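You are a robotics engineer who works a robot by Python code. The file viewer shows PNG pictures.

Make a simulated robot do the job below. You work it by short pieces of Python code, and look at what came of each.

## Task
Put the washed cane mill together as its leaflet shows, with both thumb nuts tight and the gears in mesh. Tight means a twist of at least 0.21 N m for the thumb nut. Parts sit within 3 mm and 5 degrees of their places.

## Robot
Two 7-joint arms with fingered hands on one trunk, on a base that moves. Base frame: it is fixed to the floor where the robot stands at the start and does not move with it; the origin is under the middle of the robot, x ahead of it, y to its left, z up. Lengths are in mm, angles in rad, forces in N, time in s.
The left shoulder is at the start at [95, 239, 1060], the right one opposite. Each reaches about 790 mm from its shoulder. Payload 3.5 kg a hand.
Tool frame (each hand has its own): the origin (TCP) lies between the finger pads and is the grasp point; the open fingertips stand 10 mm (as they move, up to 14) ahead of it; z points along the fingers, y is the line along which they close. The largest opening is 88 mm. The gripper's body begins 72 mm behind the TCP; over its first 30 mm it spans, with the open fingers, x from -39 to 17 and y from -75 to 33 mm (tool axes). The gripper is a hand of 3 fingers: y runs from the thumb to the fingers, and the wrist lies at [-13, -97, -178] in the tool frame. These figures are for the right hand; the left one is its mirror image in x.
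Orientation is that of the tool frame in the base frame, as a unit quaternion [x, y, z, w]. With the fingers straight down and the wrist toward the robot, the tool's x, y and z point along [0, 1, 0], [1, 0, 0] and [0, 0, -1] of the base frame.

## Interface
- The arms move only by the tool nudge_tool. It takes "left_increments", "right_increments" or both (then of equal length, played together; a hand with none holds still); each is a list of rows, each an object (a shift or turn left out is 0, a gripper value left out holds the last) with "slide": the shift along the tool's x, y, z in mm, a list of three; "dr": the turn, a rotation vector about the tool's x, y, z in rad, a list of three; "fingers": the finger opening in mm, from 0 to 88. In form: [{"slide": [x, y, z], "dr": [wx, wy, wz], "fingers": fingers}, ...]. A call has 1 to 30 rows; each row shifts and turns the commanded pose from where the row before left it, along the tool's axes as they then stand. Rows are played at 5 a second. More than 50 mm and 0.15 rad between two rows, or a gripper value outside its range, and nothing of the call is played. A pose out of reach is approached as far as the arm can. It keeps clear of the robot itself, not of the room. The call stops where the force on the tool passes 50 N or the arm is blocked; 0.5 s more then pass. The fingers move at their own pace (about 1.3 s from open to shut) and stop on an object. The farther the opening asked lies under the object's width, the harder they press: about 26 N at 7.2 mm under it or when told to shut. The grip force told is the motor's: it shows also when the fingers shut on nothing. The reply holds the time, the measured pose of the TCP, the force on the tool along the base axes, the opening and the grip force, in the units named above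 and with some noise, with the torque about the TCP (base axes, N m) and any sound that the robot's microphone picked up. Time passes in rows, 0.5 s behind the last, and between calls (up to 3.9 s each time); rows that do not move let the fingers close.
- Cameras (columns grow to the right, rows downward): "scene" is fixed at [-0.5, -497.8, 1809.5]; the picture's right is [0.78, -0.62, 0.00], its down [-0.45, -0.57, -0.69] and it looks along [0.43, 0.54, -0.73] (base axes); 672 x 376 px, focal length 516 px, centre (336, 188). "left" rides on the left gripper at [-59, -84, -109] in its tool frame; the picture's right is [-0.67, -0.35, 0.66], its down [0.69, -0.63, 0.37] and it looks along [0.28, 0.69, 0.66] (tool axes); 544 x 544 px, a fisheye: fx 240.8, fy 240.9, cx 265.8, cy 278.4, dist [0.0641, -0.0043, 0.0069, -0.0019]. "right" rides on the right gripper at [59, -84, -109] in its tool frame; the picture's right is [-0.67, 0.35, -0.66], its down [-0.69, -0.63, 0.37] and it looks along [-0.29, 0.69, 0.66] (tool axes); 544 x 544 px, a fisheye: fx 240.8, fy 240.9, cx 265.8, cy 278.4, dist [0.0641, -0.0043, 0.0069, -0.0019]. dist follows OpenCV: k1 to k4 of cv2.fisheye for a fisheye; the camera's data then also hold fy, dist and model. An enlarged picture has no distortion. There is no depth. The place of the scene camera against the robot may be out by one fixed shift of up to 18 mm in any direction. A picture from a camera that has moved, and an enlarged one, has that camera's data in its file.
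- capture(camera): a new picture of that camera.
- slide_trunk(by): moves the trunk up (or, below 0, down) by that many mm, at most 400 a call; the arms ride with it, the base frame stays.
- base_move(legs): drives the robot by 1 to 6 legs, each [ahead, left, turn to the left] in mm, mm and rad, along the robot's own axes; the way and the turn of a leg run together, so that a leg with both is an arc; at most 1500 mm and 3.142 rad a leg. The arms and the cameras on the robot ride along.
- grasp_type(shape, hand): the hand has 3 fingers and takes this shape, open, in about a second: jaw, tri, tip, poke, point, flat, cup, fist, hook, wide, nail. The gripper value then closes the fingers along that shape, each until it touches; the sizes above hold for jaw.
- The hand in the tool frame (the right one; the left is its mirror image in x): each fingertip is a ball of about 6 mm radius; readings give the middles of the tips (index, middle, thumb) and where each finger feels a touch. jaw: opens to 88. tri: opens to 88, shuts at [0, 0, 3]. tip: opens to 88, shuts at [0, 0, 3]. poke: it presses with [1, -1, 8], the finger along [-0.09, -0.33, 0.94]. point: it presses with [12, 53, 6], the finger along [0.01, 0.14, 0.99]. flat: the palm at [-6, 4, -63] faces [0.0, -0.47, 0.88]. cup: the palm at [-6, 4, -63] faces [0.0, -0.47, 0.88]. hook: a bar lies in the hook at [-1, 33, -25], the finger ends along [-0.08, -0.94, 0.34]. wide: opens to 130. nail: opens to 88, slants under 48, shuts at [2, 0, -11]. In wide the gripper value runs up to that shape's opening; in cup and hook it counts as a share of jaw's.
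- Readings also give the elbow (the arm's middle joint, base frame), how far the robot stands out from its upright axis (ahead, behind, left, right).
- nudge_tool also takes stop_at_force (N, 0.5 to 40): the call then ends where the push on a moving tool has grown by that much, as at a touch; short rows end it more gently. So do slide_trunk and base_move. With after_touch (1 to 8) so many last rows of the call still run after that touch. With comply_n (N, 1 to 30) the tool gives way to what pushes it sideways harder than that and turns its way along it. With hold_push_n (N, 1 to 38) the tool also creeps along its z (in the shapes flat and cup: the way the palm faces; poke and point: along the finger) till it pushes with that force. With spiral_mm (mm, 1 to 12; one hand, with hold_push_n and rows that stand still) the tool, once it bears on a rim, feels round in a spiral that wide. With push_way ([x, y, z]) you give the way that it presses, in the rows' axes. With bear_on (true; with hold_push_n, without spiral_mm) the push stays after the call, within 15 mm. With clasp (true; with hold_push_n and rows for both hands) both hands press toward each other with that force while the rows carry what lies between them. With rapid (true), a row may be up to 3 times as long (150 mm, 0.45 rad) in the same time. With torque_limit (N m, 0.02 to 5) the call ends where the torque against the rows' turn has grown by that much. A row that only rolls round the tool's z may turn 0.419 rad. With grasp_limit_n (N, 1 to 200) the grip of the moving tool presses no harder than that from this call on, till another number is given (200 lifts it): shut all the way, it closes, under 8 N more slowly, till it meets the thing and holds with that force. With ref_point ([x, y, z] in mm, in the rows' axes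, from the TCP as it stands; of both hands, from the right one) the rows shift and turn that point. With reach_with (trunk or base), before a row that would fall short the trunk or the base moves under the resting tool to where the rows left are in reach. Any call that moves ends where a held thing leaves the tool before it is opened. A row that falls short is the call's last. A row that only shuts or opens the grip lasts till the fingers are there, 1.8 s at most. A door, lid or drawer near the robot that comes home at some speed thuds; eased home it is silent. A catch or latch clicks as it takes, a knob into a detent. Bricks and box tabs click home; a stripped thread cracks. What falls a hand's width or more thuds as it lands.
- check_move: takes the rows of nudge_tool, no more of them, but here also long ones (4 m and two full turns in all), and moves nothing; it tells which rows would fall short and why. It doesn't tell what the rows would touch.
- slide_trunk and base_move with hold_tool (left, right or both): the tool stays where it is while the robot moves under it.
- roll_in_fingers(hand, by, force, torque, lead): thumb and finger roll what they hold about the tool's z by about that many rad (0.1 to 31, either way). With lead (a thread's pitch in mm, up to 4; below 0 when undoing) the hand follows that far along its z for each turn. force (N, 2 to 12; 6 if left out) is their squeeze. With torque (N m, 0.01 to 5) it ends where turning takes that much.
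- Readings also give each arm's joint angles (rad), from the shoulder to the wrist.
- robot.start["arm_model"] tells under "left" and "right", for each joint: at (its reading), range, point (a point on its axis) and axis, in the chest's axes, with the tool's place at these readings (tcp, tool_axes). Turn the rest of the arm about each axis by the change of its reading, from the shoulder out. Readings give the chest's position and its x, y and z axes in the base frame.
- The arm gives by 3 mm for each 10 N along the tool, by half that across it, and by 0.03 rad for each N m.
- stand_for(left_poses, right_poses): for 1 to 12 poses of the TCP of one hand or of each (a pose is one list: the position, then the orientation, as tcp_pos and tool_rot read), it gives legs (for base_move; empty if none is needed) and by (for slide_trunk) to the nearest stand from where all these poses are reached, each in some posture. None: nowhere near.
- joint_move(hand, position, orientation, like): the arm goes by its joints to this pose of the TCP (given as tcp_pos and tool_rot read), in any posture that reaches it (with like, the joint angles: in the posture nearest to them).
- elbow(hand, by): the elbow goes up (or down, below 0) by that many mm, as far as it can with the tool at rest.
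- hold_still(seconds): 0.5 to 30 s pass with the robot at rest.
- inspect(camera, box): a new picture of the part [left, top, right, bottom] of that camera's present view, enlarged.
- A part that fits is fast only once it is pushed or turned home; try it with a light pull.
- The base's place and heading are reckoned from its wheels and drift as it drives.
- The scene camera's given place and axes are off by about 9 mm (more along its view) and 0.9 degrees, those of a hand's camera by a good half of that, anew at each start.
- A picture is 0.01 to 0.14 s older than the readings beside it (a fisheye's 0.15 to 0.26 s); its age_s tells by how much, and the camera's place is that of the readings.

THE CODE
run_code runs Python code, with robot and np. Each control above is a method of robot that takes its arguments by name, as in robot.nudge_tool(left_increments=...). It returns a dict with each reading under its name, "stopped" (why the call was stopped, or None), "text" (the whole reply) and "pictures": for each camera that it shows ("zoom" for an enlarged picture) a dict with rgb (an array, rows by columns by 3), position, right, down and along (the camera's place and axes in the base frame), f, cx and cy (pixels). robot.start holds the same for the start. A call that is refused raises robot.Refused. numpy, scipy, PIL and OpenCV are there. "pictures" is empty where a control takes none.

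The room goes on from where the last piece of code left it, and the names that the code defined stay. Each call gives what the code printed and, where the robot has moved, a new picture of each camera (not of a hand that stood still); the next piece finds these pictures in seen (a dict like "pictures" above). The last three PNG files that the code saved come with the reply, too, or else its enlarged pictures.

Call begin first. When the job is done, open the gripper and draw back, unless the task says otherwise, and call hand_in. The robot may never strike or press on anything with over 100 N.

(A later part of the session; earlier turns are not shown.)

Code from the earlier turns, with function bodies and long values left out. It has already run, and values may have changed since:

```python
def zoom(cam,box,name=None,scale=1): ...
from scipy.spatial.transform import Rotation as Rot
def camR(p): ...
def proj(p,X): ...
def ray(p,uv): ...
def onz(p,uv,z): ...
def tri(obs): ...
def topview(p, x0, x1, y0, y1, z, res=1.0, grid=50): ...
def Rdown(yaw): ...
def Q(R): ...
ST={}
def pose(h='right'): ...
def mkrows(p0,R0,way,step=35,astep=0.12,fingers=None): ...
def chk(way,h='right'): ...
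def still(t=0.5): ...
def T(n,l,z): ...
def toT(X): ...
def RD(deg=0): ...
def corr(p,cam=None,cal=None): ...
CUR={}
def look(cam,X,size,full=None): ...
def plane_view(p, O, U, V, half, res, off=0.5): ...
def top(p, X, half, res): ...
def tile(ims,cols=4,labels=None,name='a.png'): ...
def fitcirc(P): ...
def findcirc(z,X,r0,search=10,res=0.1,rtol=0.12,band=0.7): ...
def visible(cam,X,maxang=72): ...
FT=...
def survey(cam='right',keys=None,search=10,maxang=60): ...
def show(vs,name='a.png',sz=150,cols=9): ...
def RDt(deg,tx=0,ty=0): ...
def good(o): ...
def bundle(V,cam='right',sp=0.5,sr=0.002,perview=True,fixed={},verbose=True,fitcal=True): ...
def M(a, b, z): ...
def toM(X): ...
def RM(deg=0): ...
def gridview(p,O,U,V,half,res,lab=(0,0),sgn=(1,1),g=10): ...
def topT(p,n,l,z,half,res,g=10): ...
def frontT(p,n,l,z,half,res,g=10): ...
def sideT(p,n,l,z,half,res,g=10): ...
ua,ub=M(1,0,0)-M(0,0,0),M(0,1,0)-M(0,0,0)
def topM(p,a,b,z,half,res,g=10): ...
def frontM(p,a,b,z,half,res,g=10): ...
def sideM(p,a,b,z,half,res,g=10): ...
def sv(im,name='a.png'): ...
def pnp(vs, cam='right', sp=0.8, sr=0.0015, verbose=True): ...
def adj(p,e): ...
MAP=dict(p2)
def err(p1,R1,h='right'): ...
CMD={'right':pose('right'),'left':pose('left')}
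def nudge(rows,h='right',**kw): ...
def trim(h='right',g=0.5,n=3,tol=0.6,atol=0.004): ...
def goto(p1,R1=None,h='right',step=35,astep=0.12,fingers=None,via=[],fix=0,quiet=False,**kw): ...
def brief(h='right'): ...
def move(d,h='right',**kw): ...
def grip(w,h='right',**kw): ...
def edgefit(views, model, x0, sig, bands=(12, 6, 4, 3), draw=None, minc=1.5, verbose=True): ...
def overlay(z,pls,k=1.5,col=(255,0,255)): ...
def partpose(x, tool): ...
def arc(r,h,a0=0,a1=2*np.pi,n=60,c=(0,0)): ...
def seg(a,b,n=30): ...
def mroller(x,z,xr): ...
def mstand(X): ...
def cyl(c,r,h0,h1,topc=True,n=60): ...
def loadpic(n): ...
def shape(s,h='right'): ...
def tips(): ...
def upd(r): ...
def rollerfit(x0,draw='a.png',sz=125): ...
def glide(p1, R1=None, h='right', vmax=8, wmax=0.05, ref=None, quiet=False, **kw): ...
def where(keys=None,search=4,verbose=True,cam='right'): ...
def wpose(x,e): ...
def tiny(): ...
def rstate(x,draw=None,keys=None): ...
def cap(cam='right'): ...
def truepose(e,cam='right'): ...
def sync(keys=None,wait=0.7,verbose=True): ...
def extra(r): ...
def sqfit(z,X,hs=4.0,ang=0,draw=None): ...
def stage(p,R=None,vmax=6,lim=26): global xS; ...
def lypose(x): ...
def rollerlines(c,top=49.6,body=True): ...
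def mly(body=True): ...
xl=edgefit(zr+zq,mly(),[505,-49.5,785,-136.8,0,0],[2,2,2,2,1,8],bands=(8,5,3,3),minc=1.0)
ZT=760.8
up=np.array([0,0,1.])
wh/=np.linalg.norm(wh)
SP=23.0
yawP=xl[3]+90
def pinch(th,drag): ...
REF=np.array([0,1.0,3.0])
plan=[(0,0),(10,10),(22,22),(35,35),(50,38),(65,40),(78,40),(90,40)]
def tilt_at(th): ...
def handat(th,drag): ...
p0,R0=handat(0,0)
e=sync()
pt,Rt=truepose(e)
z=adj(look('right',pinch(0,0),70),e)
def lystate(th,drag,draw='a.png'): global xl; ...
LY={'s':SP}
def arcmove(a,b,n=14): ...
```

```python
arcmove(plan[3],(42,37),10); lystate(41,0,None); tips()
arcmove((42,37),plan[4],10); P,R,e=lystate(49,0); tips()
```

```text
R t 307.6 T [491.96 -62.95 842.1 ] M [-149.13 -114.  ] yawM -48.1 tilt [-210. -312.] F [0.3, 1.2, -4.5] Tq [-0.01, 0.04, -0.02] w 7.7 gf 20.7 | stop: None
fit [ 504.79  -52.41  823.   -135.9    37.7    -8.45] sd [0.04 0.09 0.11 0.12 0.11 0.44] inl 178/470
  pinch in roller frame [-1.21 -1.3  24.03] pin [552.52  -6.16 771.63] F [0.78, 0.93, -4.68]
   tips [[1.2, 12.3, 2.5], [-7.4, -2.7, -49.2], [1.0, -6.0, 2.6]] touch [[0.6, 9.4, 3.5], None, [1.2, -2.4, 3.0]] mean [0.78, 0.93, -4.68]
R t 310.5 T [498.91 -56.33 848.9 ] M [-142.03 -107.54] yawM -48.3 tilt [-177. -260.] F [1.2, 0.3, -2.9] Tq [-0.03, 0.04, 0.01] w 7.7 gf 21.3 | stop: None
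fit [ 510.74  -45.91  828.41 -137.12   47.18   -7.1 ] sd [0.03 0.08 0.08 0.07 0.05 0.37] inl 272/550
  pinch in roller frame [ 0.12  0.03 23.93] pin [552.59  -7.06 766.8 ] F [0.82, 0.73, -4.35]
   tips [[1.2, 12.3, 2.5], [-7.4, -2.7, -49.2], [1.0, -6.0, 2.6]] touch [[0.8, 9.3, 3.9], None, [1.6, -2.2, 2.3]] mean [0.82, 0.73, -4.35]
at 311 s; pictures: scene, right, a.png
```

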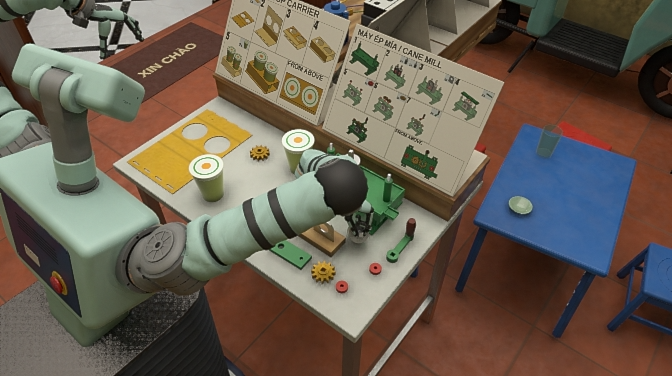

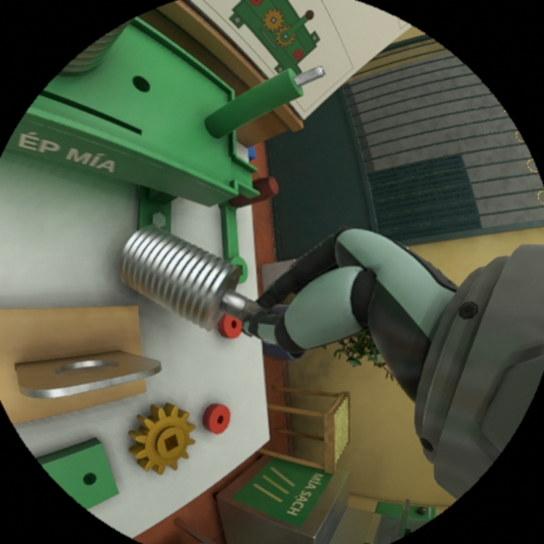

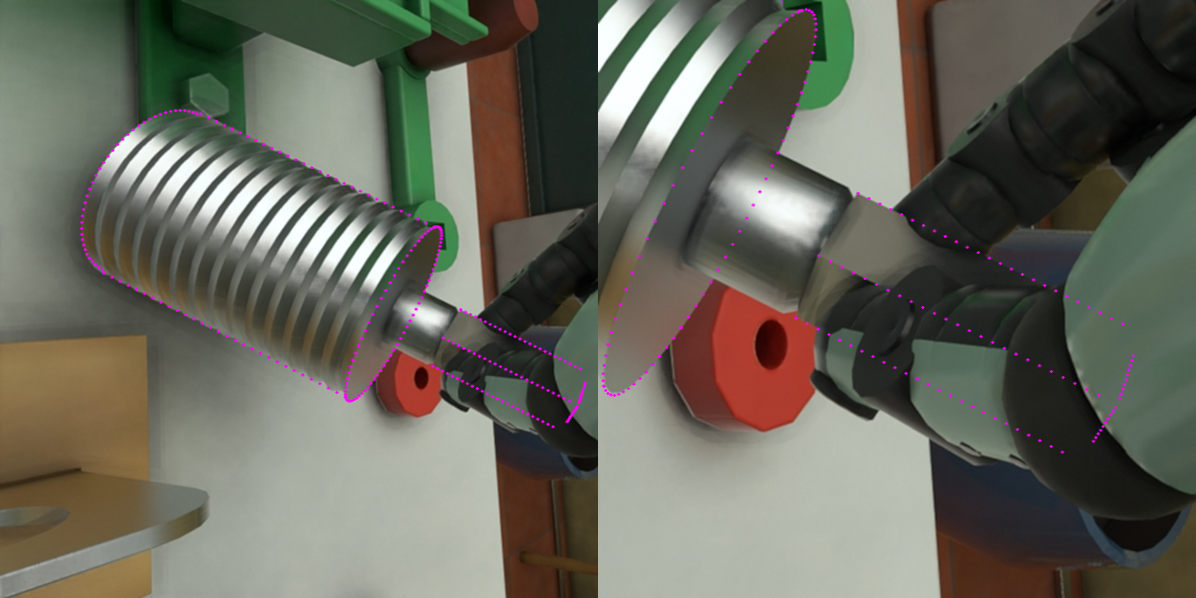

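```python
arcmove(plan[4],(58,42),10); lystate(56,0,None); tips()
arcmove((58,42),(68,46),12); lystate(67,0,None); tips()
assert LY['s']<30
arcmove((68,46),(79,47),12); P,R,e=lystate(79,0); tips()
```

```text
R t 313.1 T [505.56 -49.23 855.5 ] M [-135.22 -100.6 ] yawM -48.2 tilt [-139. -211.] F [0.7, 0.6, -7.2] Tq [-0.02, 0.04, 0.04] w 7.6 gf 21.2 | stop: None
fit [ 515.75  -40.81  832.36 -136.47   54.19   -5.91] sd [0.03 0.09 0.1  0.1  0.06 0.54] inl 250/590
  pinch in roller frame [-0.47  0.12 24.41] pin [551.39  -6.96 764.23] F [0.62, 0.46, -6.2]
   tips [[0.5, 10.9, 3.4], [-7.4, -2.7, -49.2], [1.0, -6.0, 2.6]] touch [[1.2, 8.5, 3.0], None, [0.6, -2.0, 2.4]] mean [0.62, 0.46, -6.2]
R t 316.3 T [513.83 -40.87 864.6 ] M [-126.75  -92.43] yawM -48.1 tilt [-101. -142.] F [0.8, 0.6, -7.0] Tq [-0.05, 0.0, 0.01] w 7.6 gf 20.9 | stop: None
fit [ 522.87  -35.42  836.7  -140.14   64.93   -4.82] sd [0.03 0.12 0.13 0.17 0.07 0.44] inl 221/590
  pinch in roller frame [-0.88 -0.04 26.18] pin [550.2  -12.6  760.61] F [0.11, 0.45, -6.21]
   tips [[0.5, 10.9, 3.4], [-7.4, -2.7, -49.2], [1.0, -6.0, 2.6]] touch [[2.1, 8.7, 3.4], None, [1.1, -1.5, 1.7]] mean [0.11, 0.45, -6.21]
R t 319.4 T [528.41 -28.72 868.9 ] M [-111.9   -80.62] yawM -48.5 tilt [-51. -74.] F [-0.4, 0.4, -2.8] Tq [-0.03, 0.01, -0.01] w 7.1 gf 20.7 | stop: None
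fit [ 532.71  -29.83  837.66 -142.58   76.32   -5.75] sd [0.04 0.14 0.19 0.4  0.09 0.5 ] inl 169/590
  pinch in roller frame [-2.77 -2.75 28.92] pin [548.48 -17.76 756.05] F [-0.57, -0.65, -3.2]
   tips [[-0.2, 11.0, 2.6], [-7.4, -2.7, -49.2], [0.1, -6.0, 3.2]] touch [[0.7, 8.7, 3.3], None, [-0.1, -1.4, 1.9]] mean [-0.57, -0.65, -3.2]
at 320 s; pictures: scene, right, a.png
```

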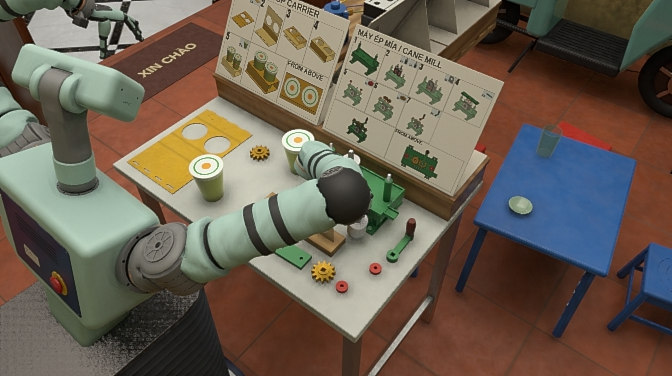

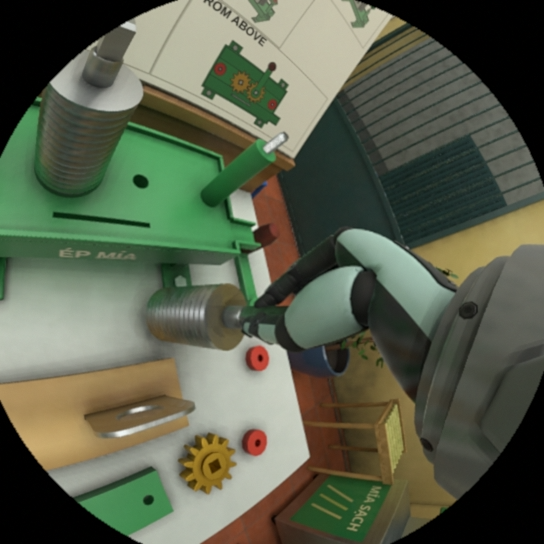

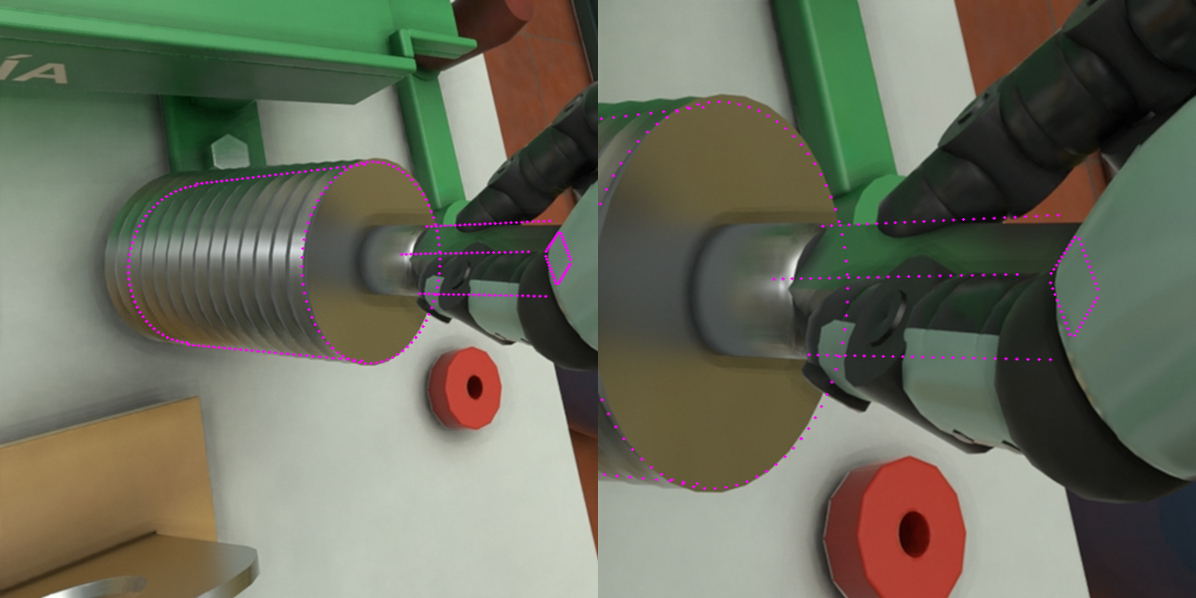

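```python
import io,contextlib,re
def multifit(views,model,x0s,sig,**kw):
    best=None
    for x0 in x0s:
        b=io.StringIO()
        with contextlib.redirect_stdout(b): x=edgefit(views,model,x0,sig,**kw)
        n=int(re.search(r'inl (\d+)/',b.getvalue()).group(1))
        if best is None or n>best[0]: best=(n,x,b.getvalue())
    print(best[2],end=''); return best[1]
def lystate(th,drag,draw='a.png'):
    global xl
    still(0.6); e,v=where(verbose=False); pt,Rt=truepose(e)
    x0s=[]
    for dt in (-9,-6,-3,0,3):
        t=np.radians(th+dt); ax=np.cos(t)*wh+np.sin(t)*up
        P0=pt+Rt@REF-LY['s']*ax; x0s.append([*toT(P0),-137,th+dt,-6])
    z1=adj(look('right',P0-15*ax,135),e); z2=adj(look('right',pt+Rt@REF,65),e)
    xl=multifit([z1,z2],mly(),x0s,[2,2,2,3,3,5],bands=(10,7,4,3),minc=1.0)
    P,R=lypose(xl); c=R.T@(pt+Rt@REF-P); LY['s']=c[2]
    print('  pinch in roller frame',c,'pin',toT(P-84*R[:,2]),'F',ST['right_mean force'])
    if draw: tile([overlay(z,mly()(xl,z,xl),1.1) for z in(z1,z2)],2,name=draw)
    return P,R,e
LY['s']=25.5
P,R,e=lystate(76,0)
```

```text
fit [ 532.45  -26.03  843.02 -134.19   72.02  -18.93] sd [0.03 0.09 0.11 0.21 0.06 0.37] inl 256/590
  pinch in roller frame [-1.41 -0.61 24.2 ] pin [550.52  -7.43 763.12] F [-0.35, -1.04, -3.45]
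at 321 s; pictures: scene, a.png
```

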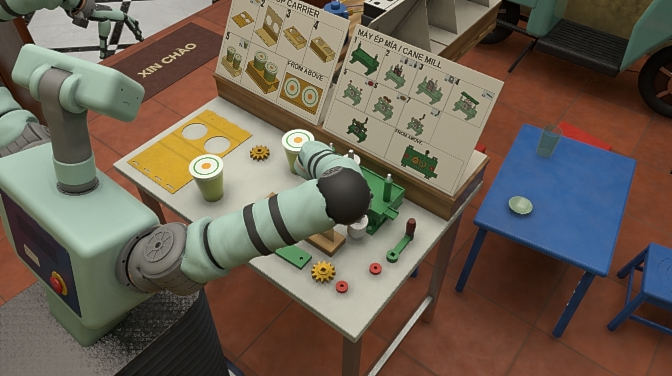

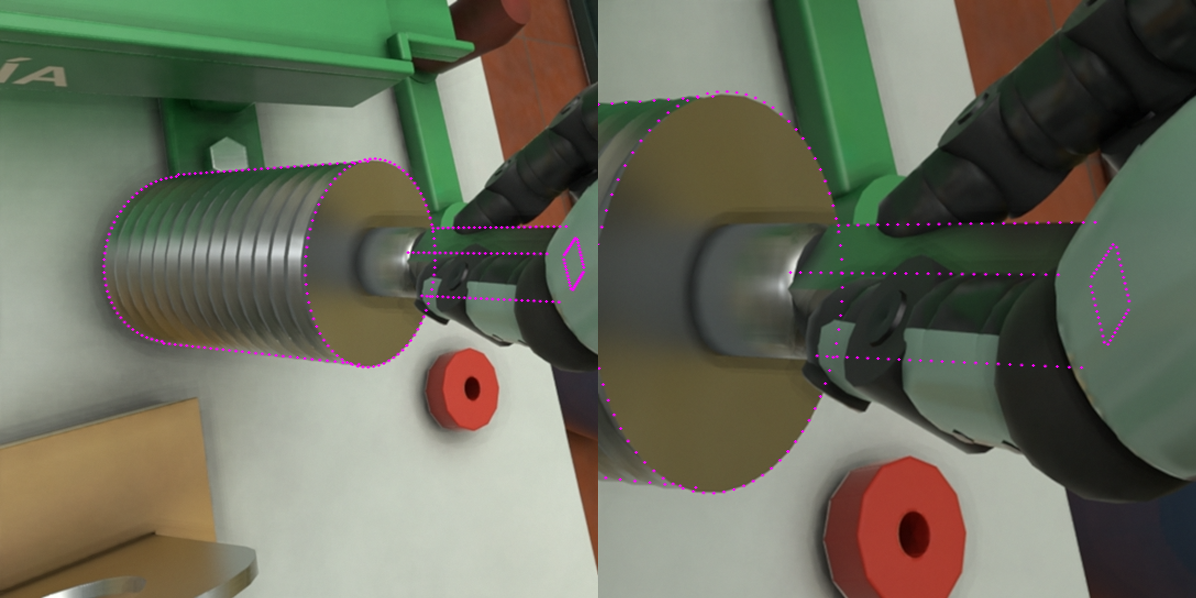

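```python
CMD['right']=truepose(e)
pin=P-84*R[:,2]
Rv=RD(yawP); tg=np.array([pin[0],pin[1],ZT+84+24.2+1.0])-Rv@REF
mid=(CMD['right'][0]+tg)/2; mid[2]=tg[2]-1.2
glide(mid,RDt(yawP,0,-2.5),vmax=2); still(0.5); tips()
glide(tg,Rv,vmax=2); still(0.6); tips()
def rollerfit(x0,draw='a.png',sz=125):
    cap(); p,R=CUR['right']['tool']; z=look('right',p+R@np.array(x0[:3])+R[:,2]*22,sz)
    x0=np.array(x0,float)
    x=multifit([z],mroller,[x0+d for d in([0,0,0,0,0],[0,0,0,2.5,2],[0,0,0,-2.5,-2],[0,0,2.5,0,0],[0,0,-2.5,0,0])],[3,3,3,3,3])
    if draw: sv(overlay(z,mroller(x,z,x),1.3),draw)
    return x
xS=rollerfit([0,2,27,0,0],None)
glide(CMD['right'][0]+[0,0,6],vmax=2); xS,pin,R=rstate(xS,'a.png'); tips()
```

```text
R t 323.3 T [539.12 -16.91 871.  ] M [-100.92  -69.06] yawM -48.1 tilt [-21. -34.] F [-0.8, -1.0, -1.4] Tq [-0.07, 0.04, 0.0] w 7.4 gf 20.5 | stop: None
   tips [[0.0, 12.7, 2.6], [-7.4, -2.7, -49.2], [0.1, -6.0, 3.2]] touch [[0.7, 8.8, 2.5], None, [-0.1, -1.3, 1.7]] mean [-0.65, -0.58, -0.98]
R t 326.6 T [550.54  -5.98 872.  ] M [-89.25 -58.4 ] yawM -48.0 tilt [0. 0.] F [1.1, -1.3, -3.5] Tq [-0.03, 0.04, -0.02] w 7.4 gf 21.1 | stop: None
   tips [[0.0, 12.7, 2.6], [-7.4, -2.7, -49.2], [0.1, -6.0, 3.2]] touch [[0.8, 9.0, 2.4], None, [-0.3, -2.7, 2.2]] mean [0.02, -0.14, -3.45]
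fit [-2.16  1.83 28.08 -0.36  0.32] sd [0.07 0.1  0.18 0.07 0.07] inl 200/254
R t 328.4 T [550.11  -6.09 876.8 ] M [-89.68 -58.5 ] yawM -47.9 tilt [-1.  2.] F [0.2, -0.9, -11.2] Tq [0.01, 0.05, 0.0] w 7.0 gf 20.9 | stop: None
fit [-0.39  1.43 29.41  0.47  3.56] sd [0.07 0.1  0.18 0.07 0.07] inl 208/254
  pin T [553.96  -3.38 763.08] M [-85.77 -55.88 763.08] axis [-2.27 -2.86 57.18]
   tips [[0.9, 11.6, 2.4], [-7.4, -2.7, -49.2], [0.7, -5.6, 1.8]] touch [[0.7, 9.3, 2.8], None, [0.7, -2.0, 1.5]] mean [0.1, -0.05, -9.97]
at 329 s; pictures: scene, right, a.png
```

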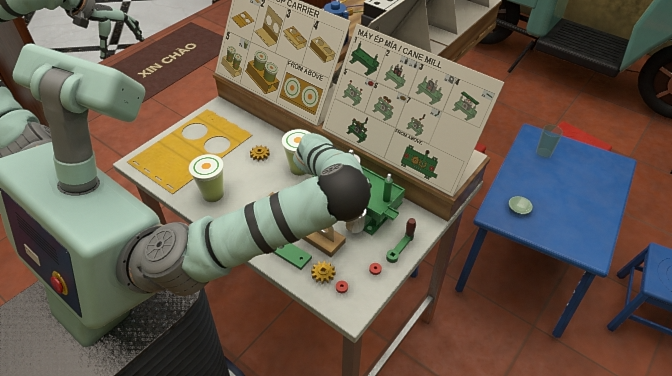

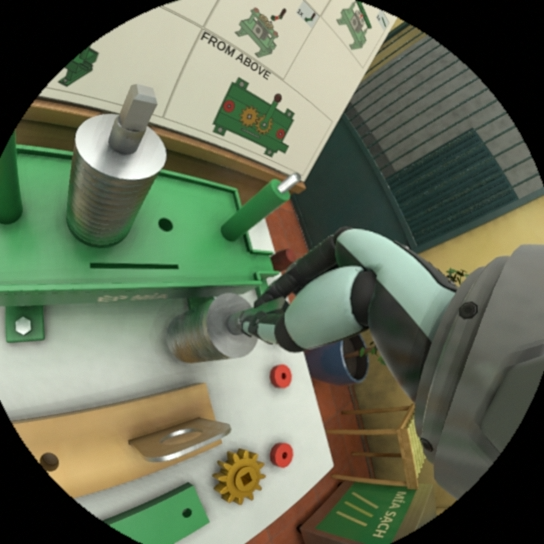

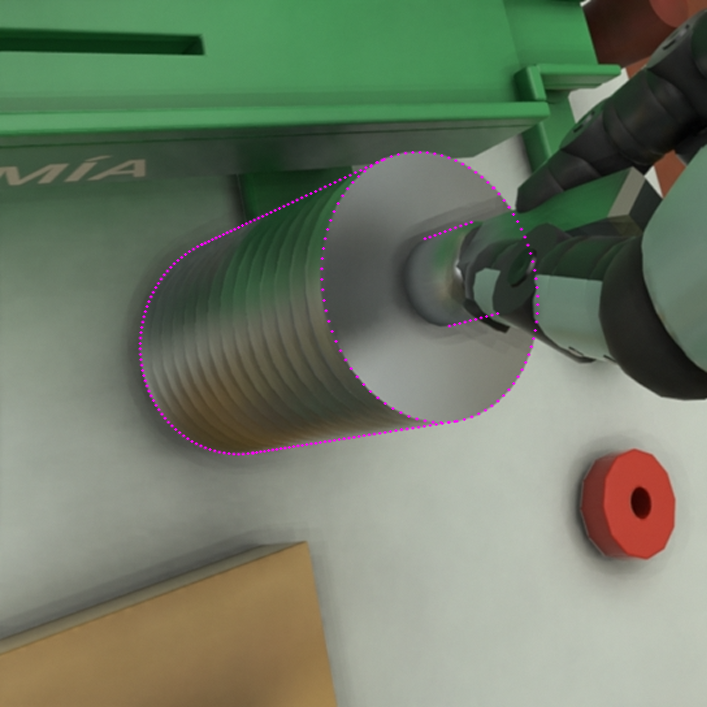

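```python
def stage(p,R=None,vmax=6,lim=36):
    global xS
    r=glide(p,R,vmax=vmax); still(0.6)
    xS=rollerfit(xS,None); tips()
    assert not r['stopped'] and xS[2]<lim
def RMt(deg,tx=0,ty=0): return RM(deg)@Rot.from_rotvec(np.radians([tx,ty,0])).as_matrix()
sync(wait=0)
way=[(M(-98,-60,880),RMt(-48,0,-3)),(M(-98,-50,960),RMt(-48,0,-3)),(M(-95,-30,960),RMt(3,0,-3)),(M(0,-28,960),RMt(3,0,-3)),(M(0,-26,928),RMt(3,0,-3))]
r=chk(way); assert 'every row' in r['text']
for wv in way[:4]: stage(*wv)
xS,pin,R=rstate(xS,'a.png')
```

```text
sync n=5 T [549.92  -6.31 876.32] true-cmd [ 0.08  0.39 -2.68] [1.36 0.11 4.25]
every row is in reach
right fingertips at the last pose, as now bent (base frame): [[627.0, 175.0, 927.0], [616.0, 166.0, 979.0], [611.0, 170.0, 928.0]]
R t 330.2 T [541.79  -7.47 880.4 ] M [-98.03 -59.68] yawM -47.9 tilt [-34. -43.] F [-0.7, 0.1, -10.4] Tq [0.01, 0.05, 0.01] w 7.0 gf 21.2 | stop: None
fit [ 1.54  1.24 29.43  0.55  6.71] sd [0.06 0.09 0.16 0.07 0.06] inl 233/254
   tips [[0.9, 11.6, 2.4], [-7.4, -2.7, -49.2], [0.7, -5.6, 1.8]] touch [[0.7, 8.8, 3.1], None, [0.6, -1.8, 3.0]] mean [0.02, -0.19, -10.04]
R t 335.3 T [541.75   3.11 962.4 ] M [-97.83 -49.11] yawM -48.0 tilt [-33. -40.] F [0.1, 0.4, -9.7] Tq [-0.03, 0.02, 0.0] w 7.0 gf 21.5 | stop: None
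fit [ 1.8   1.49 29.32 -0.21  7.41] sd [0.07 0.09 0.16 0.07 0.07] inl 216/254
   tips [[0.9, 11.6, 2.4], [-7.4, -2.7, -49.2], [0.7, -5.6, 1.8]] touch [[0.7, 9.3, 2.9], None, [1.9, -1.9, 1.2]] mean [-0.19, -0.14, -10.28]
R t 342.3 T [544.11  23.29 960.5 ] M [-95.   -28.99] yawM 2.7 tilt [ 16. -52.] F [-0.9, 0.1, -9.3] Tq [-0.03, 0.02, 0.03] w 7.0 gf 21.4 | stop: None
fit [ 0.19  1.1  29.52  1.38  5.65] sd [0.06 0.09 0.16 0.06 0.06] inl 220/254
   tips [[0.9, 11.6, 2.4], [-7.4, -2.7, -49.2], [-0.9, -6.4, 1.2]] touch [[1.0, 8.7, 2.7], None, [-0.2, -1.4, 2.1]] mean [0.0, -0.08, -9.85]
R t 348.1 T [640.67  27.45 962.8 ] M [  1.63 -27.06] yawM 2.7 tilt [ 16. -49.] F [0.0, 0.2, -10.7] Tq [-0.05, 0.05, 0.02] w 6.9 gf 20.5 | stop: None
fit [ 2.52  1.39 30.36  0.61  6.2 ] sd [0.07 0.1  0.18 0.07 0.07] inl 224/254
   tips [[2.3, 12.1, 3.0], [-7.4, -2.7, -49.2], [3.0, -6.0, 1.7]] touch [[2.0, 9.3, 3.5], None, [2.2, -2.0, 1.8]] mean [0.47, 0.06, -9.67]
fit [ 2.05  1.29 30.36  0.95  5.96] sd [0.07 0.1  0.18 0.07 0.07] inl 217/254
  pin T [639.74  33.02 847.92] M [  0.82 -21.47 847.92] axis [ 1.   -3.   57.21]
at 349 s; pictures: scene, right, a.png
```

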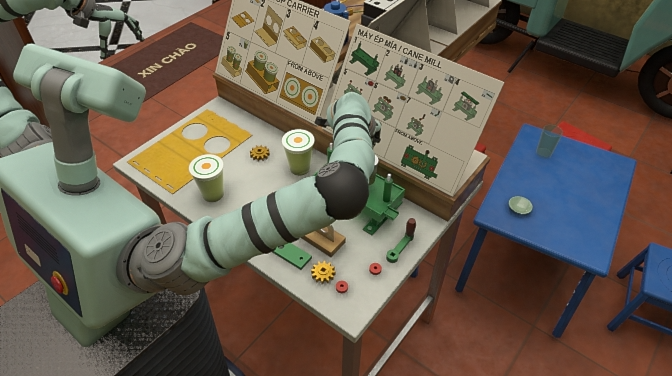

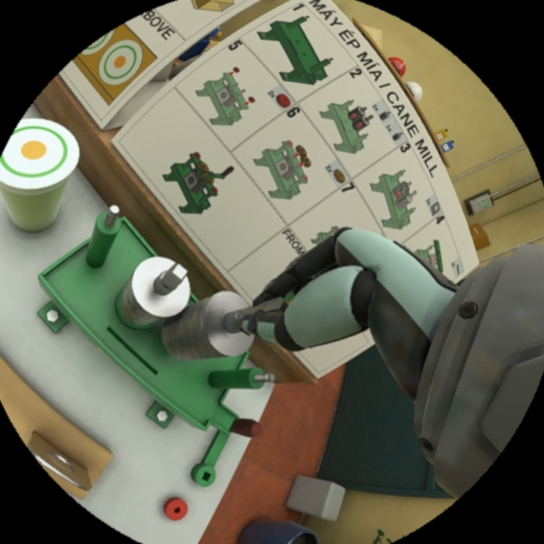

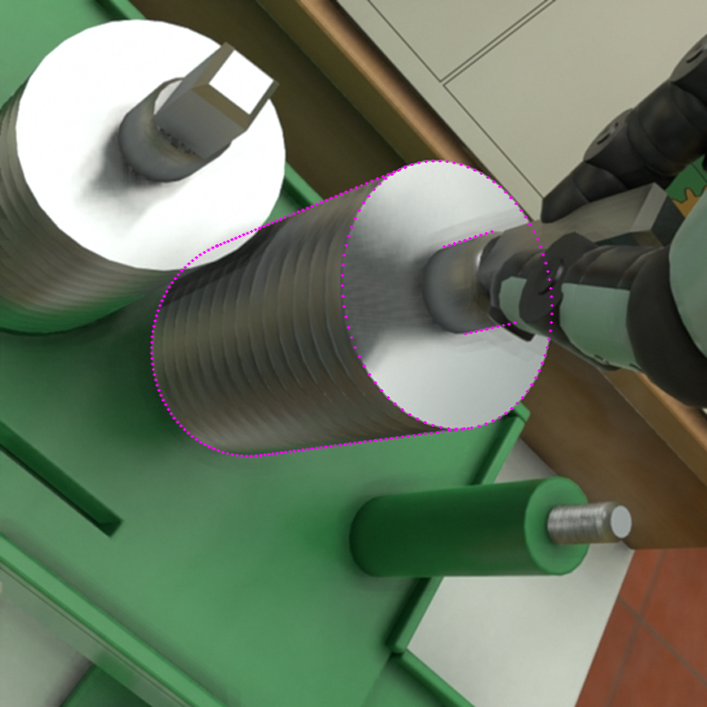

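```python
H=MAP['holeR']
d=H-pin; d[2]=0; glide(CMD['right'][0]+d,vmax=1.5)
glide(CMD['right'][0]+[0,0,-(pin[2]-H[2]-3.5)],vmax=2.5); xS,pin,R=rstate(xS)
for i in range(3):
    d=H-pin; d[2]=0
    if np.linalg.norm(d)<1.0: break
    glide(CMD['right'][0]+0.6*d,vmax=1,quiet=True); xS,pin,R=rstate(xS)
r=move([0,0,-10],step=1.5,stop_at_force=4)
xS,pin,R=rstate(xS,'a.png'); tips()
```

```text
R t 350.6 T [640.81  23.11 961.2 ] M [  1.67 -31.4 ] yawM 2.7 tilt [ 19. -49.] F [0.7, -0.4, -10.1] Tq [-0.05, 0.01, 0.0] w 6.9 gf 21.2 | stop: None
R t 353.0 T [638.95  22.62 947.4 ] M [ -0.2  -31.85] yawM 2.7 tilt [ 19. -49.] F [0.0, 0.5, -10.4] Tq [-0.05, 0.02, 0.0] w 6.9 gf 20.9 | stop: None
fit [ 1.83  1.46 30.37  0.68  5.58] sd [0.06 0.09 0.16 0.07 0.06] inl 239/254
  pin T [639.65  27.97 833.29] M [  0.62 -26.52 833.29] axis [ 0.7  -2.63 57.24]
   > stopped in row 5 (right hand): the force on the tool changed by as much as was asked; the commanded pose now lies on the row's line, as far along as the tool got
R t 355.2 T [638.78  24.09 944.3 ] M [ -0.34 -30.37] yawM 2.7 tilt [ 19. -49.] F [0.8, 0.5, -8.2] Tq [0.01, 0.0, 0.01] w 6.9 gf 21.3 | stop: stopped in row 5 (right hand): the force on the tool changed by as much as was asked; the commanded pose now lies on the row's line, as far along as the tool got
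fit [ 2.33  1.39 30.23  0.96  6.82] sd [0.06 0.09 0.16 0.07 0.06] inl 238/254
  pin T [639.07  30.71 830.87] M [  0.11 -23.76 830.87] axis [ 1.06 -3.86 57.16]
   tips [[2.3, 12.1, 3.0], [-7.4, -2.7, -49.2], [2.1, -6.0, 1.6]] touch [[1.6, 8.6, 3.5], None, [1.6, -1.5, 1.5]] mean [0.12, 0.15, -7.99]
at 356 s; pictures: scene, right, a.png
```

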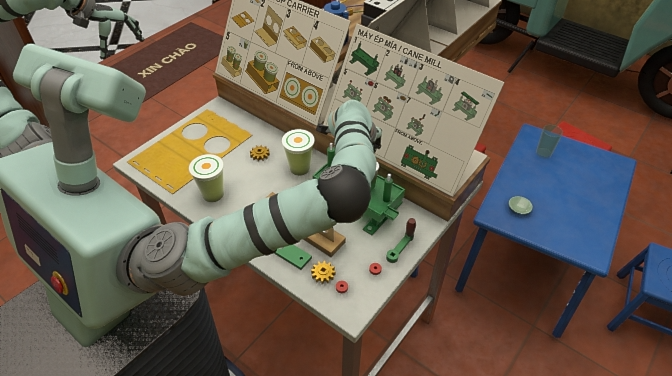

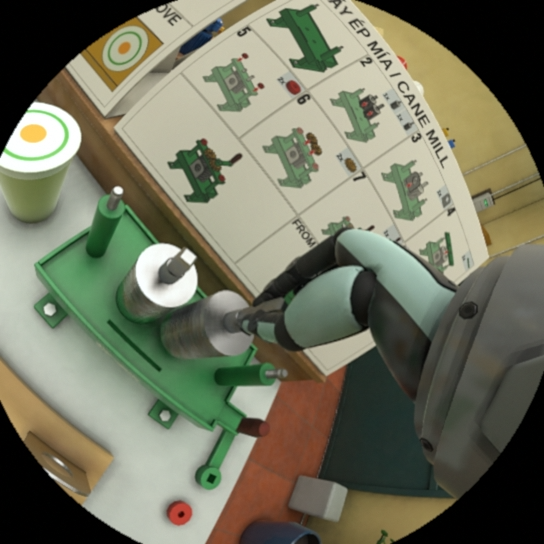

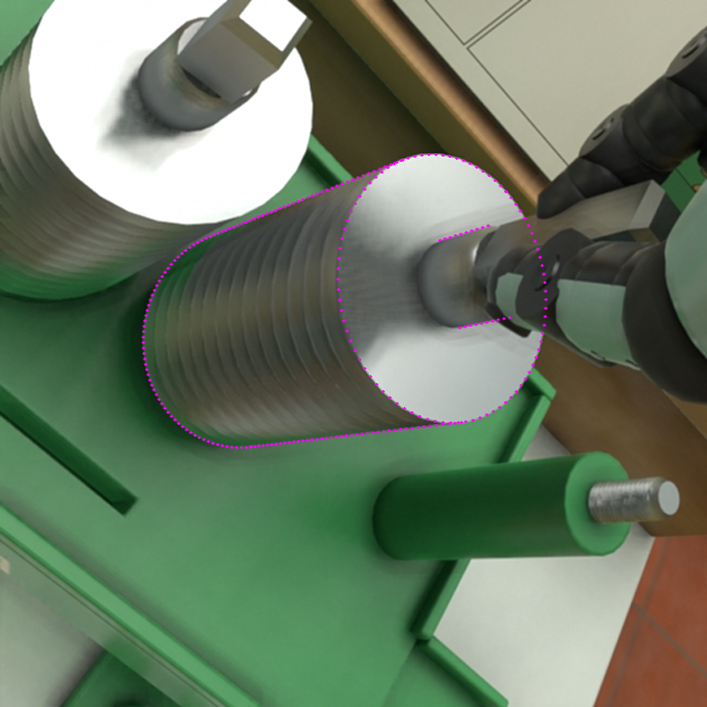

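```python
glide(CMD['right'][0]+[0,0,3],vmax=1,quiet=True); still(1.5); xS,pin,R=rstate(xS)
for i in range(4):
    d=H-pin; d[2]=0
    if np.linalg.norm(d)<0.8: break
    glide(CMD['right'][0]+0.7*d,vmax=0.6,quiet=True); still(1); xS,pin,R=rstate(xS)
r=move([0,0,-8],step=0.8,stop_at_force=4)
xS,pin,R=rstate(xS,'a.png'); tips()
```

```text
fit [ 1.92  1.43 30.43  0.81  5.91] sd [0.06 0.09 0.16 0.06 0.06] inl 237/254
  pin T [639.87  29.26 833.01] M [  0.87 -25.24 833.01] axis [ 0.86 -2.96 57.22]
fit [ 2.    1.4  30.42  0.84  5.79] sd [0.06 0.09 0.16 0.06 0.06] inl 237/254
  pin T [638.97  28.3  832.51] M [ -0.05 -26.17 832.51] axis [ 0.9  -2.86 57.22]
R t 363.9 T [638.64  23.51 939.3 ] M [ -0.49 -30.96] yawM 2.8 tilt [ 16. -49.] F [-0.3, -0.2, -9.8] Tq [-0.03, 0.0, 0.01] w 6.9 gf 21.0 | stop: None
fit [ 2.04  1.39 30.44  0.8   5.79] sd [0.06 0.09 0.16 0.07 0.07] inl 231/254
  pin T [638.62  28.98 824.81] M [ -0.38 -25.48 824.81] axis [ 0.87 -2.88 57.22]
   tips [[2.3, 12.1, 3.0], [-7.4, -2.7, -49.2], [2.1, -6.0, 1.6]] touch [[1.9, 9.4, 3.0], None, [2.0, -2.2, 1.8]] mean [-0.23, 0.16, -10.12]
at 365 s; pictures: scene, right, a.png
```

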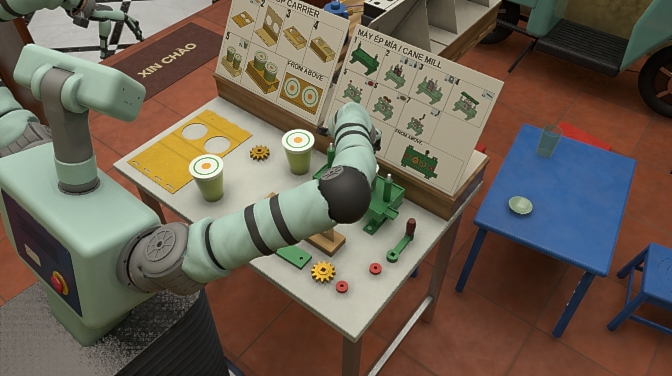

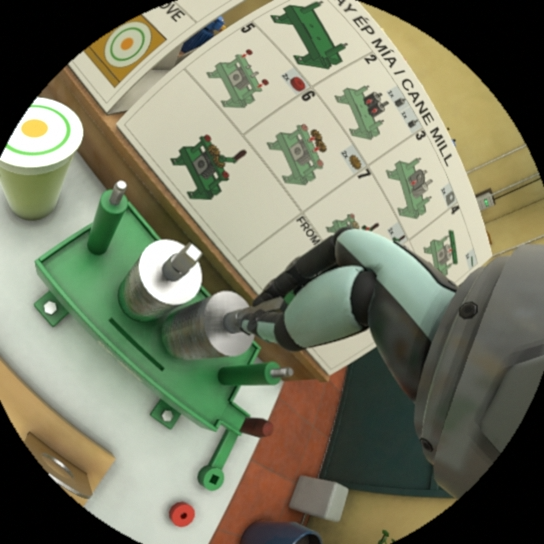

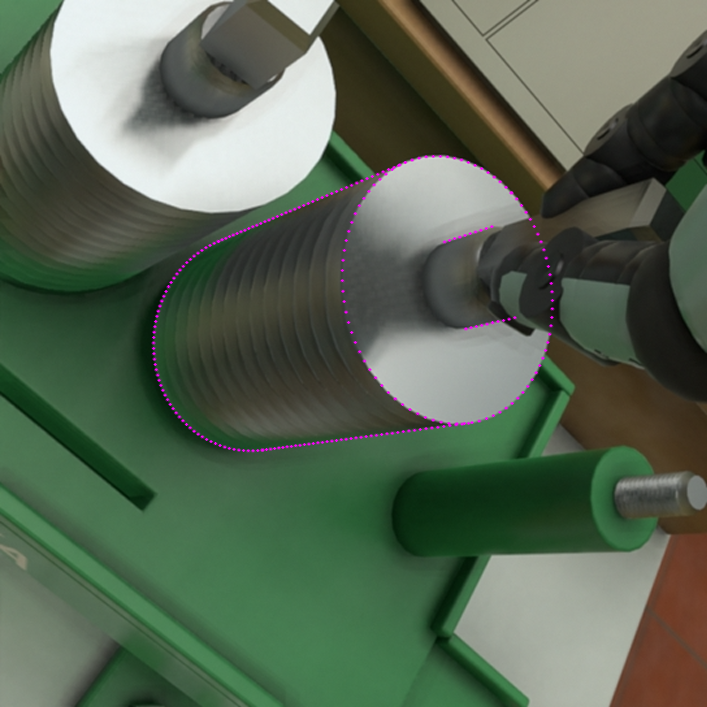

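```python
glide(CMD['right'][0]+ub*4.5-ua*1.3+[0,0,-3],vmax=1.2)
move([0,0,-10],step=1.2,stop_at_force=8)
xS,pin,R=rstate(xS); tips()
assert pin[2]<818
grip(28); MAP.pop('holeR'); goto(CMD['right'][0]+[0,0,45],RM(0),step=8,quiet=True); e=sync()
x=rollerfit([0,0,75,0,0],None); P,R=wpose(x,e); print('roller M',toM(P),toT(R[:,2])*57.3)
z=adj(look('right',P+[0,0,49.6],30),e); q=sqfit(z,P+[0,0,49.6],ang=0)
z=adj(look('right',M(0,0,880),170),e); sv(z['rgb'])
```

```text
R t 366.3 T [637.5   27.46 937.  ] M [ -1.54 -26.98] yawM 2.8 tilt [ 16. -49.] F [-0.7, -0.5, -9.7] Tq [-0.05, 0.0, 0.02] w 6.9 gf 21.5 | stop: None
R t 368.3 T [635.9   29.47 929.4 ] M [ -3.09 -24.93] yawM 2.8 tilt [ 17. -47.] F [1.0, 0.9, -2.9] Tq [-0.01, 0.03, -0.03] w 7.3 gf 20.9 | stop: None
fit [ 0.76  1.92 29.77  0.31  2.95] sd [0.07 0.1  0.18 0.07 0.06] inl 231/254
  pin T [638.43  28.74 816.13] M [ -0.58 -25.72 816.13] axis [ 0.05 -0.03 57.3 ]
   tips [[2.3, 12.1, 3.0], [-7.4, -2.7, -49.2], [2.1, -6.0, 1.6]] touch [[1.6, 9.0, 3.7], None, [1.7, -1.8, 2.2]] mean [-0.01, 1.11, -2.55]
R t 372.0 T [635.91  29.06 929.9 ] M [ -3.09 -25.35] yawM 2.8 tilt [ 17. -47.] F [1.0, 0.2, -0.5] Tq [0.05, 0.02, 0.05] w 26.1 gf 0.1 | stop: None
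  sync n=5 T [636.24  27.1  971.27] true-cmd [-0.53 -0.9  -0.03] [-0.98  6.06  7.06]
fit [ 1.53  2.79 71.16 -0.3  -0.08] sd [0.07 0.09 0.21 0.06 0.06] inl 237/254
roller M [ -0.46 -25.72 900.1 ] [ 0.05  0.05 57.3 ]
fit [ 0.35 -0.21 -0.18  3.95] sd [0.02 0.02 0.47 0.02] inl 60/60
at 374 s; pictures: scene, right, a.png
```

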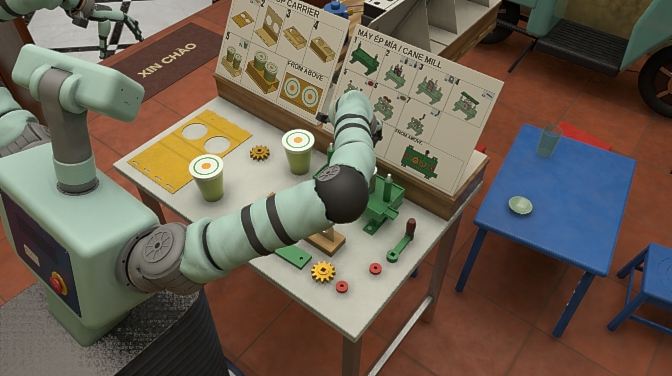

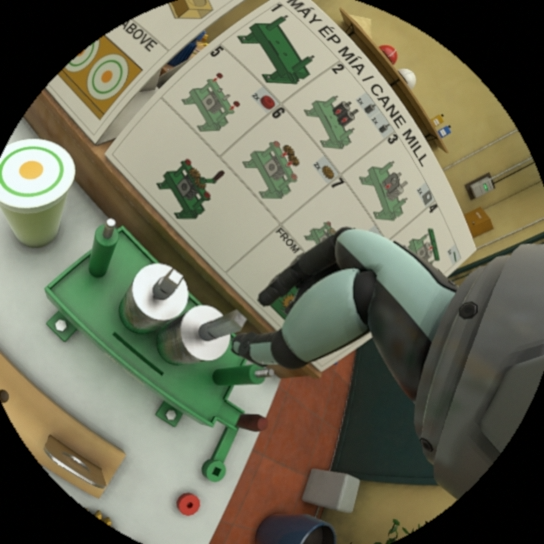

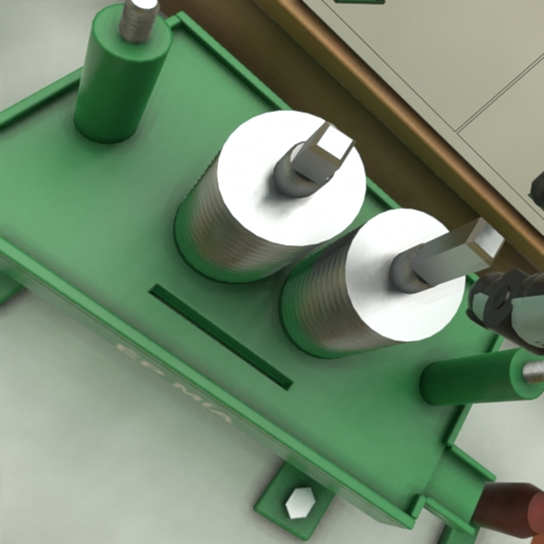

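```python
MAP['rolS']=M(-0.43,26.17,900.15); MAP['rolL']=P.copy(); FT['rolS']=(MAP['rolS'],24); FT['rolL']=(MAP['rolL'],24)
def rect(a0,a1,b0,b1,z,n=25):
    return [seg(M(a0,b0+.5,z),M(a0,b1-.5,z),n*2),seg(M(a1,b0+.5,z),M(a1,b1-.5,z),n*2),seg(M(a0+.4,b0,z),M(a1-.4,b0,z),8),seg(M(a0+.4,b1,z),M(a1-.4,b1,z),8)]
zsl=[adj(look('right',M(-36.5,0,829.5),80),e)]
goto(T(480,20,930),RM(0),via=[(T(560,25,985),RM(0))]); e=sync()
zsl.append(adj(look('right',M(-36.5,0,829.5),80),e)); zp=[adj(look('right',T(478,37,812),95),e)]
slot=edgefit(zsl,lambda x,z,xr:rect(*x,829.53),[-38.4,-34.6,-32.5,32.5],[1,1,1,1],bands=(6,4,3))
goto(T(478.6,37.5,875),RM(0),fingers=24); e=sync()
zp.append(adj(look('right',T(478,37,812),95),e))
tile([frontT(z,477,37.5,812,(45,40),0.15) for z in zp],2)
```

```text
R t 375.9 T [478.48  20.26 926.2 ] M [-160.68  -30.5 ] yawM -0.2 tilt [ 7. -1.] F [0.0, 0.0, -0.7] Tq [0.03, 0.03, 0.02] w 26.1 gf 0.2 | stop: None
  sync n=6 T [477.7   20.49 926.57] true-cmd [-2.3   0.49 -3.43] [ 0.53 -4.27 -2.93]
fit [-39.04 -34.94 -32.68  32.88] sd [0.03 0.03 0.06 0.1 ] inl 226/232
R t 377.4 T [483.1   37.77 876.3 ] M [-155.66  -13.1 ] yawM -0.2 tilt [ 4. -1.] F [0.8, 0.3, 0.8] Tq [0.02, 0.01, -0.01] w 23.7 gf 0.0 | stop: None
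  sync n=7 T [483.42  37.56 876.03] true-cmd [4.82 0.06 1.03] [ 0.27 -3.92 -2.7 ]
at 378 s; pictures: scene, right, a.png
```

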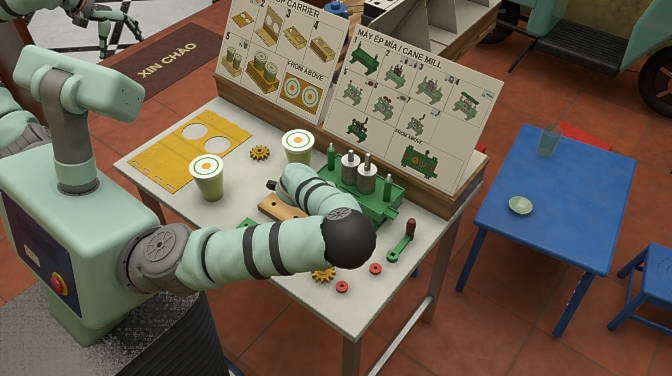

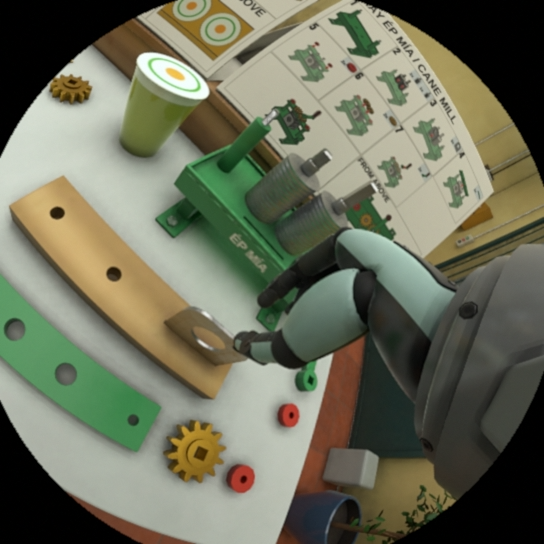

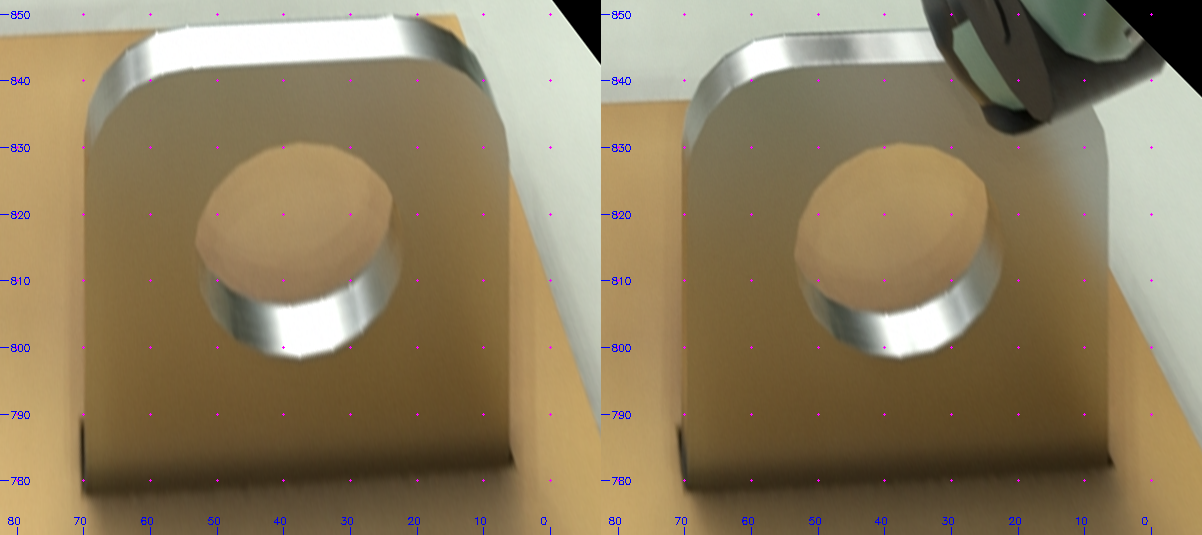

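```python
PL={'hb':46.0,'t':1.5,'w':31.9,'top':28.0,'rc':16}
def platelines(c,bottom=True,hb=None):
    hb=hb or PL['hb']; t=PL['t']; w=PL['w']; tp=PL['top']; rc=PL['rc']; o=[]
    lo=-hb+1 if bottom else -28
    def yz(x,P2): return np.c_[np.full(len(P2),x),P2]
    def a2(r,cy,cz,a0,a1,n): th=np.linspace(a0,a1,n); return np.c_[cy+r*np.cos(th),cz+r*np.sin(th)]
    o.append(seg([-t,w,lo],[-t,w,tp-rc],40)); o.append(seg([-t,-w,lo],[-t,-w,tp-rc],40))
    if c[1]>w+10: o.append(seg([t,w,lo],[t,w,tp-rc],40))
    for x in(-t,t): o.append(seg([x,w-rc,tp],[x,-(w-rc),tp],20)); o.append(yz(x,a2(rc-.1,w-rc,tp-rc,0.2,np.pi/2,12)))
    o.append(yz(-t,a2(15.9,0,0,0,2*np.pi,60)))
    a=np.arctan2(c[2],c[1])+np.pi; o.append(yz(t,a2(15.9,0,0,a-1.2,a+1.2,25)))
    if bottom: o.append(seg([-t,w-2,-hb],[-t,-w+2,-hb],50))
    return o
def mplate(bottom=True):
    def m(x,z,xr):
        P,R=partpose(x[:6],z['tool']); Pr,Rr=partpose(xr[:6],z['tool']); c=Rr.T@(z['position']-Pr)
        return [P+p@R.T for p in platelines(c,bottom,x[6] if len(x)>6 else None)]
    return m
def platefit(x0,bottom=True,draw='a.png',sig=None,bands=(14,8,4,3)):
    cap(); p,R=CUR['right']['tool']; z=look('right',p+R@np.array(x0[:3])+R[:,2]*5,92)
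    x=edgefit([z],mplate(bottom),x0,sig or [3,3,3,4,4,6,5][:len(x0)],bands=bands,minc=1.0)
    if draw: sv(overlay(z,mplate(bottom)(x,z,x),1.3),draw)
    return x
PC=T(478.5,38.0,814.5)
gp=PC-ua*1.0; gp[2]=840
goto(gp+[0,0,12],RM(0),step=8,quiet=True); sync()
goto(gp,RM(0),step=4,fingers=16); e=sync()
pt,Rt=truepose(e); xP=platefit([*(Rt.T@(PC-pt)),0,0,0],False); P,R=wpose(xP,e); print(toT(P),toT(R[:,2])*57.3)
```

```text
sync n=8 T [475.49  37.9  855.71] true-cmd [-2.01 -0.08  3.71] [5.74 2.57 5.87]
R t 381.1 T [476.42  38.17 839.1 ] M [-162.33  -12.55] yawM 0.0 tilt [-4. -5.] F [0.0, -0.8, 0.1] Tq [-0.02, 0.0, 0.0] w 14.5 gf 0.1 | stop: None
  sync n=6 T [475.48  39.04 839.44] true-cmd [-2.02  1.07 -0.56] [-3.13  3.64  0.1 ]
fit [-0.93  2.57 23.75 -0.47  0.25 -0.04] sd [0.07 0.17 0.26 0.12 0.11 0.12] inl 205/269
[477.97  38.12 815.68] [-0.22 -0.13 57.3 ]
at 382 s; pictures: scene, right, a.png
```

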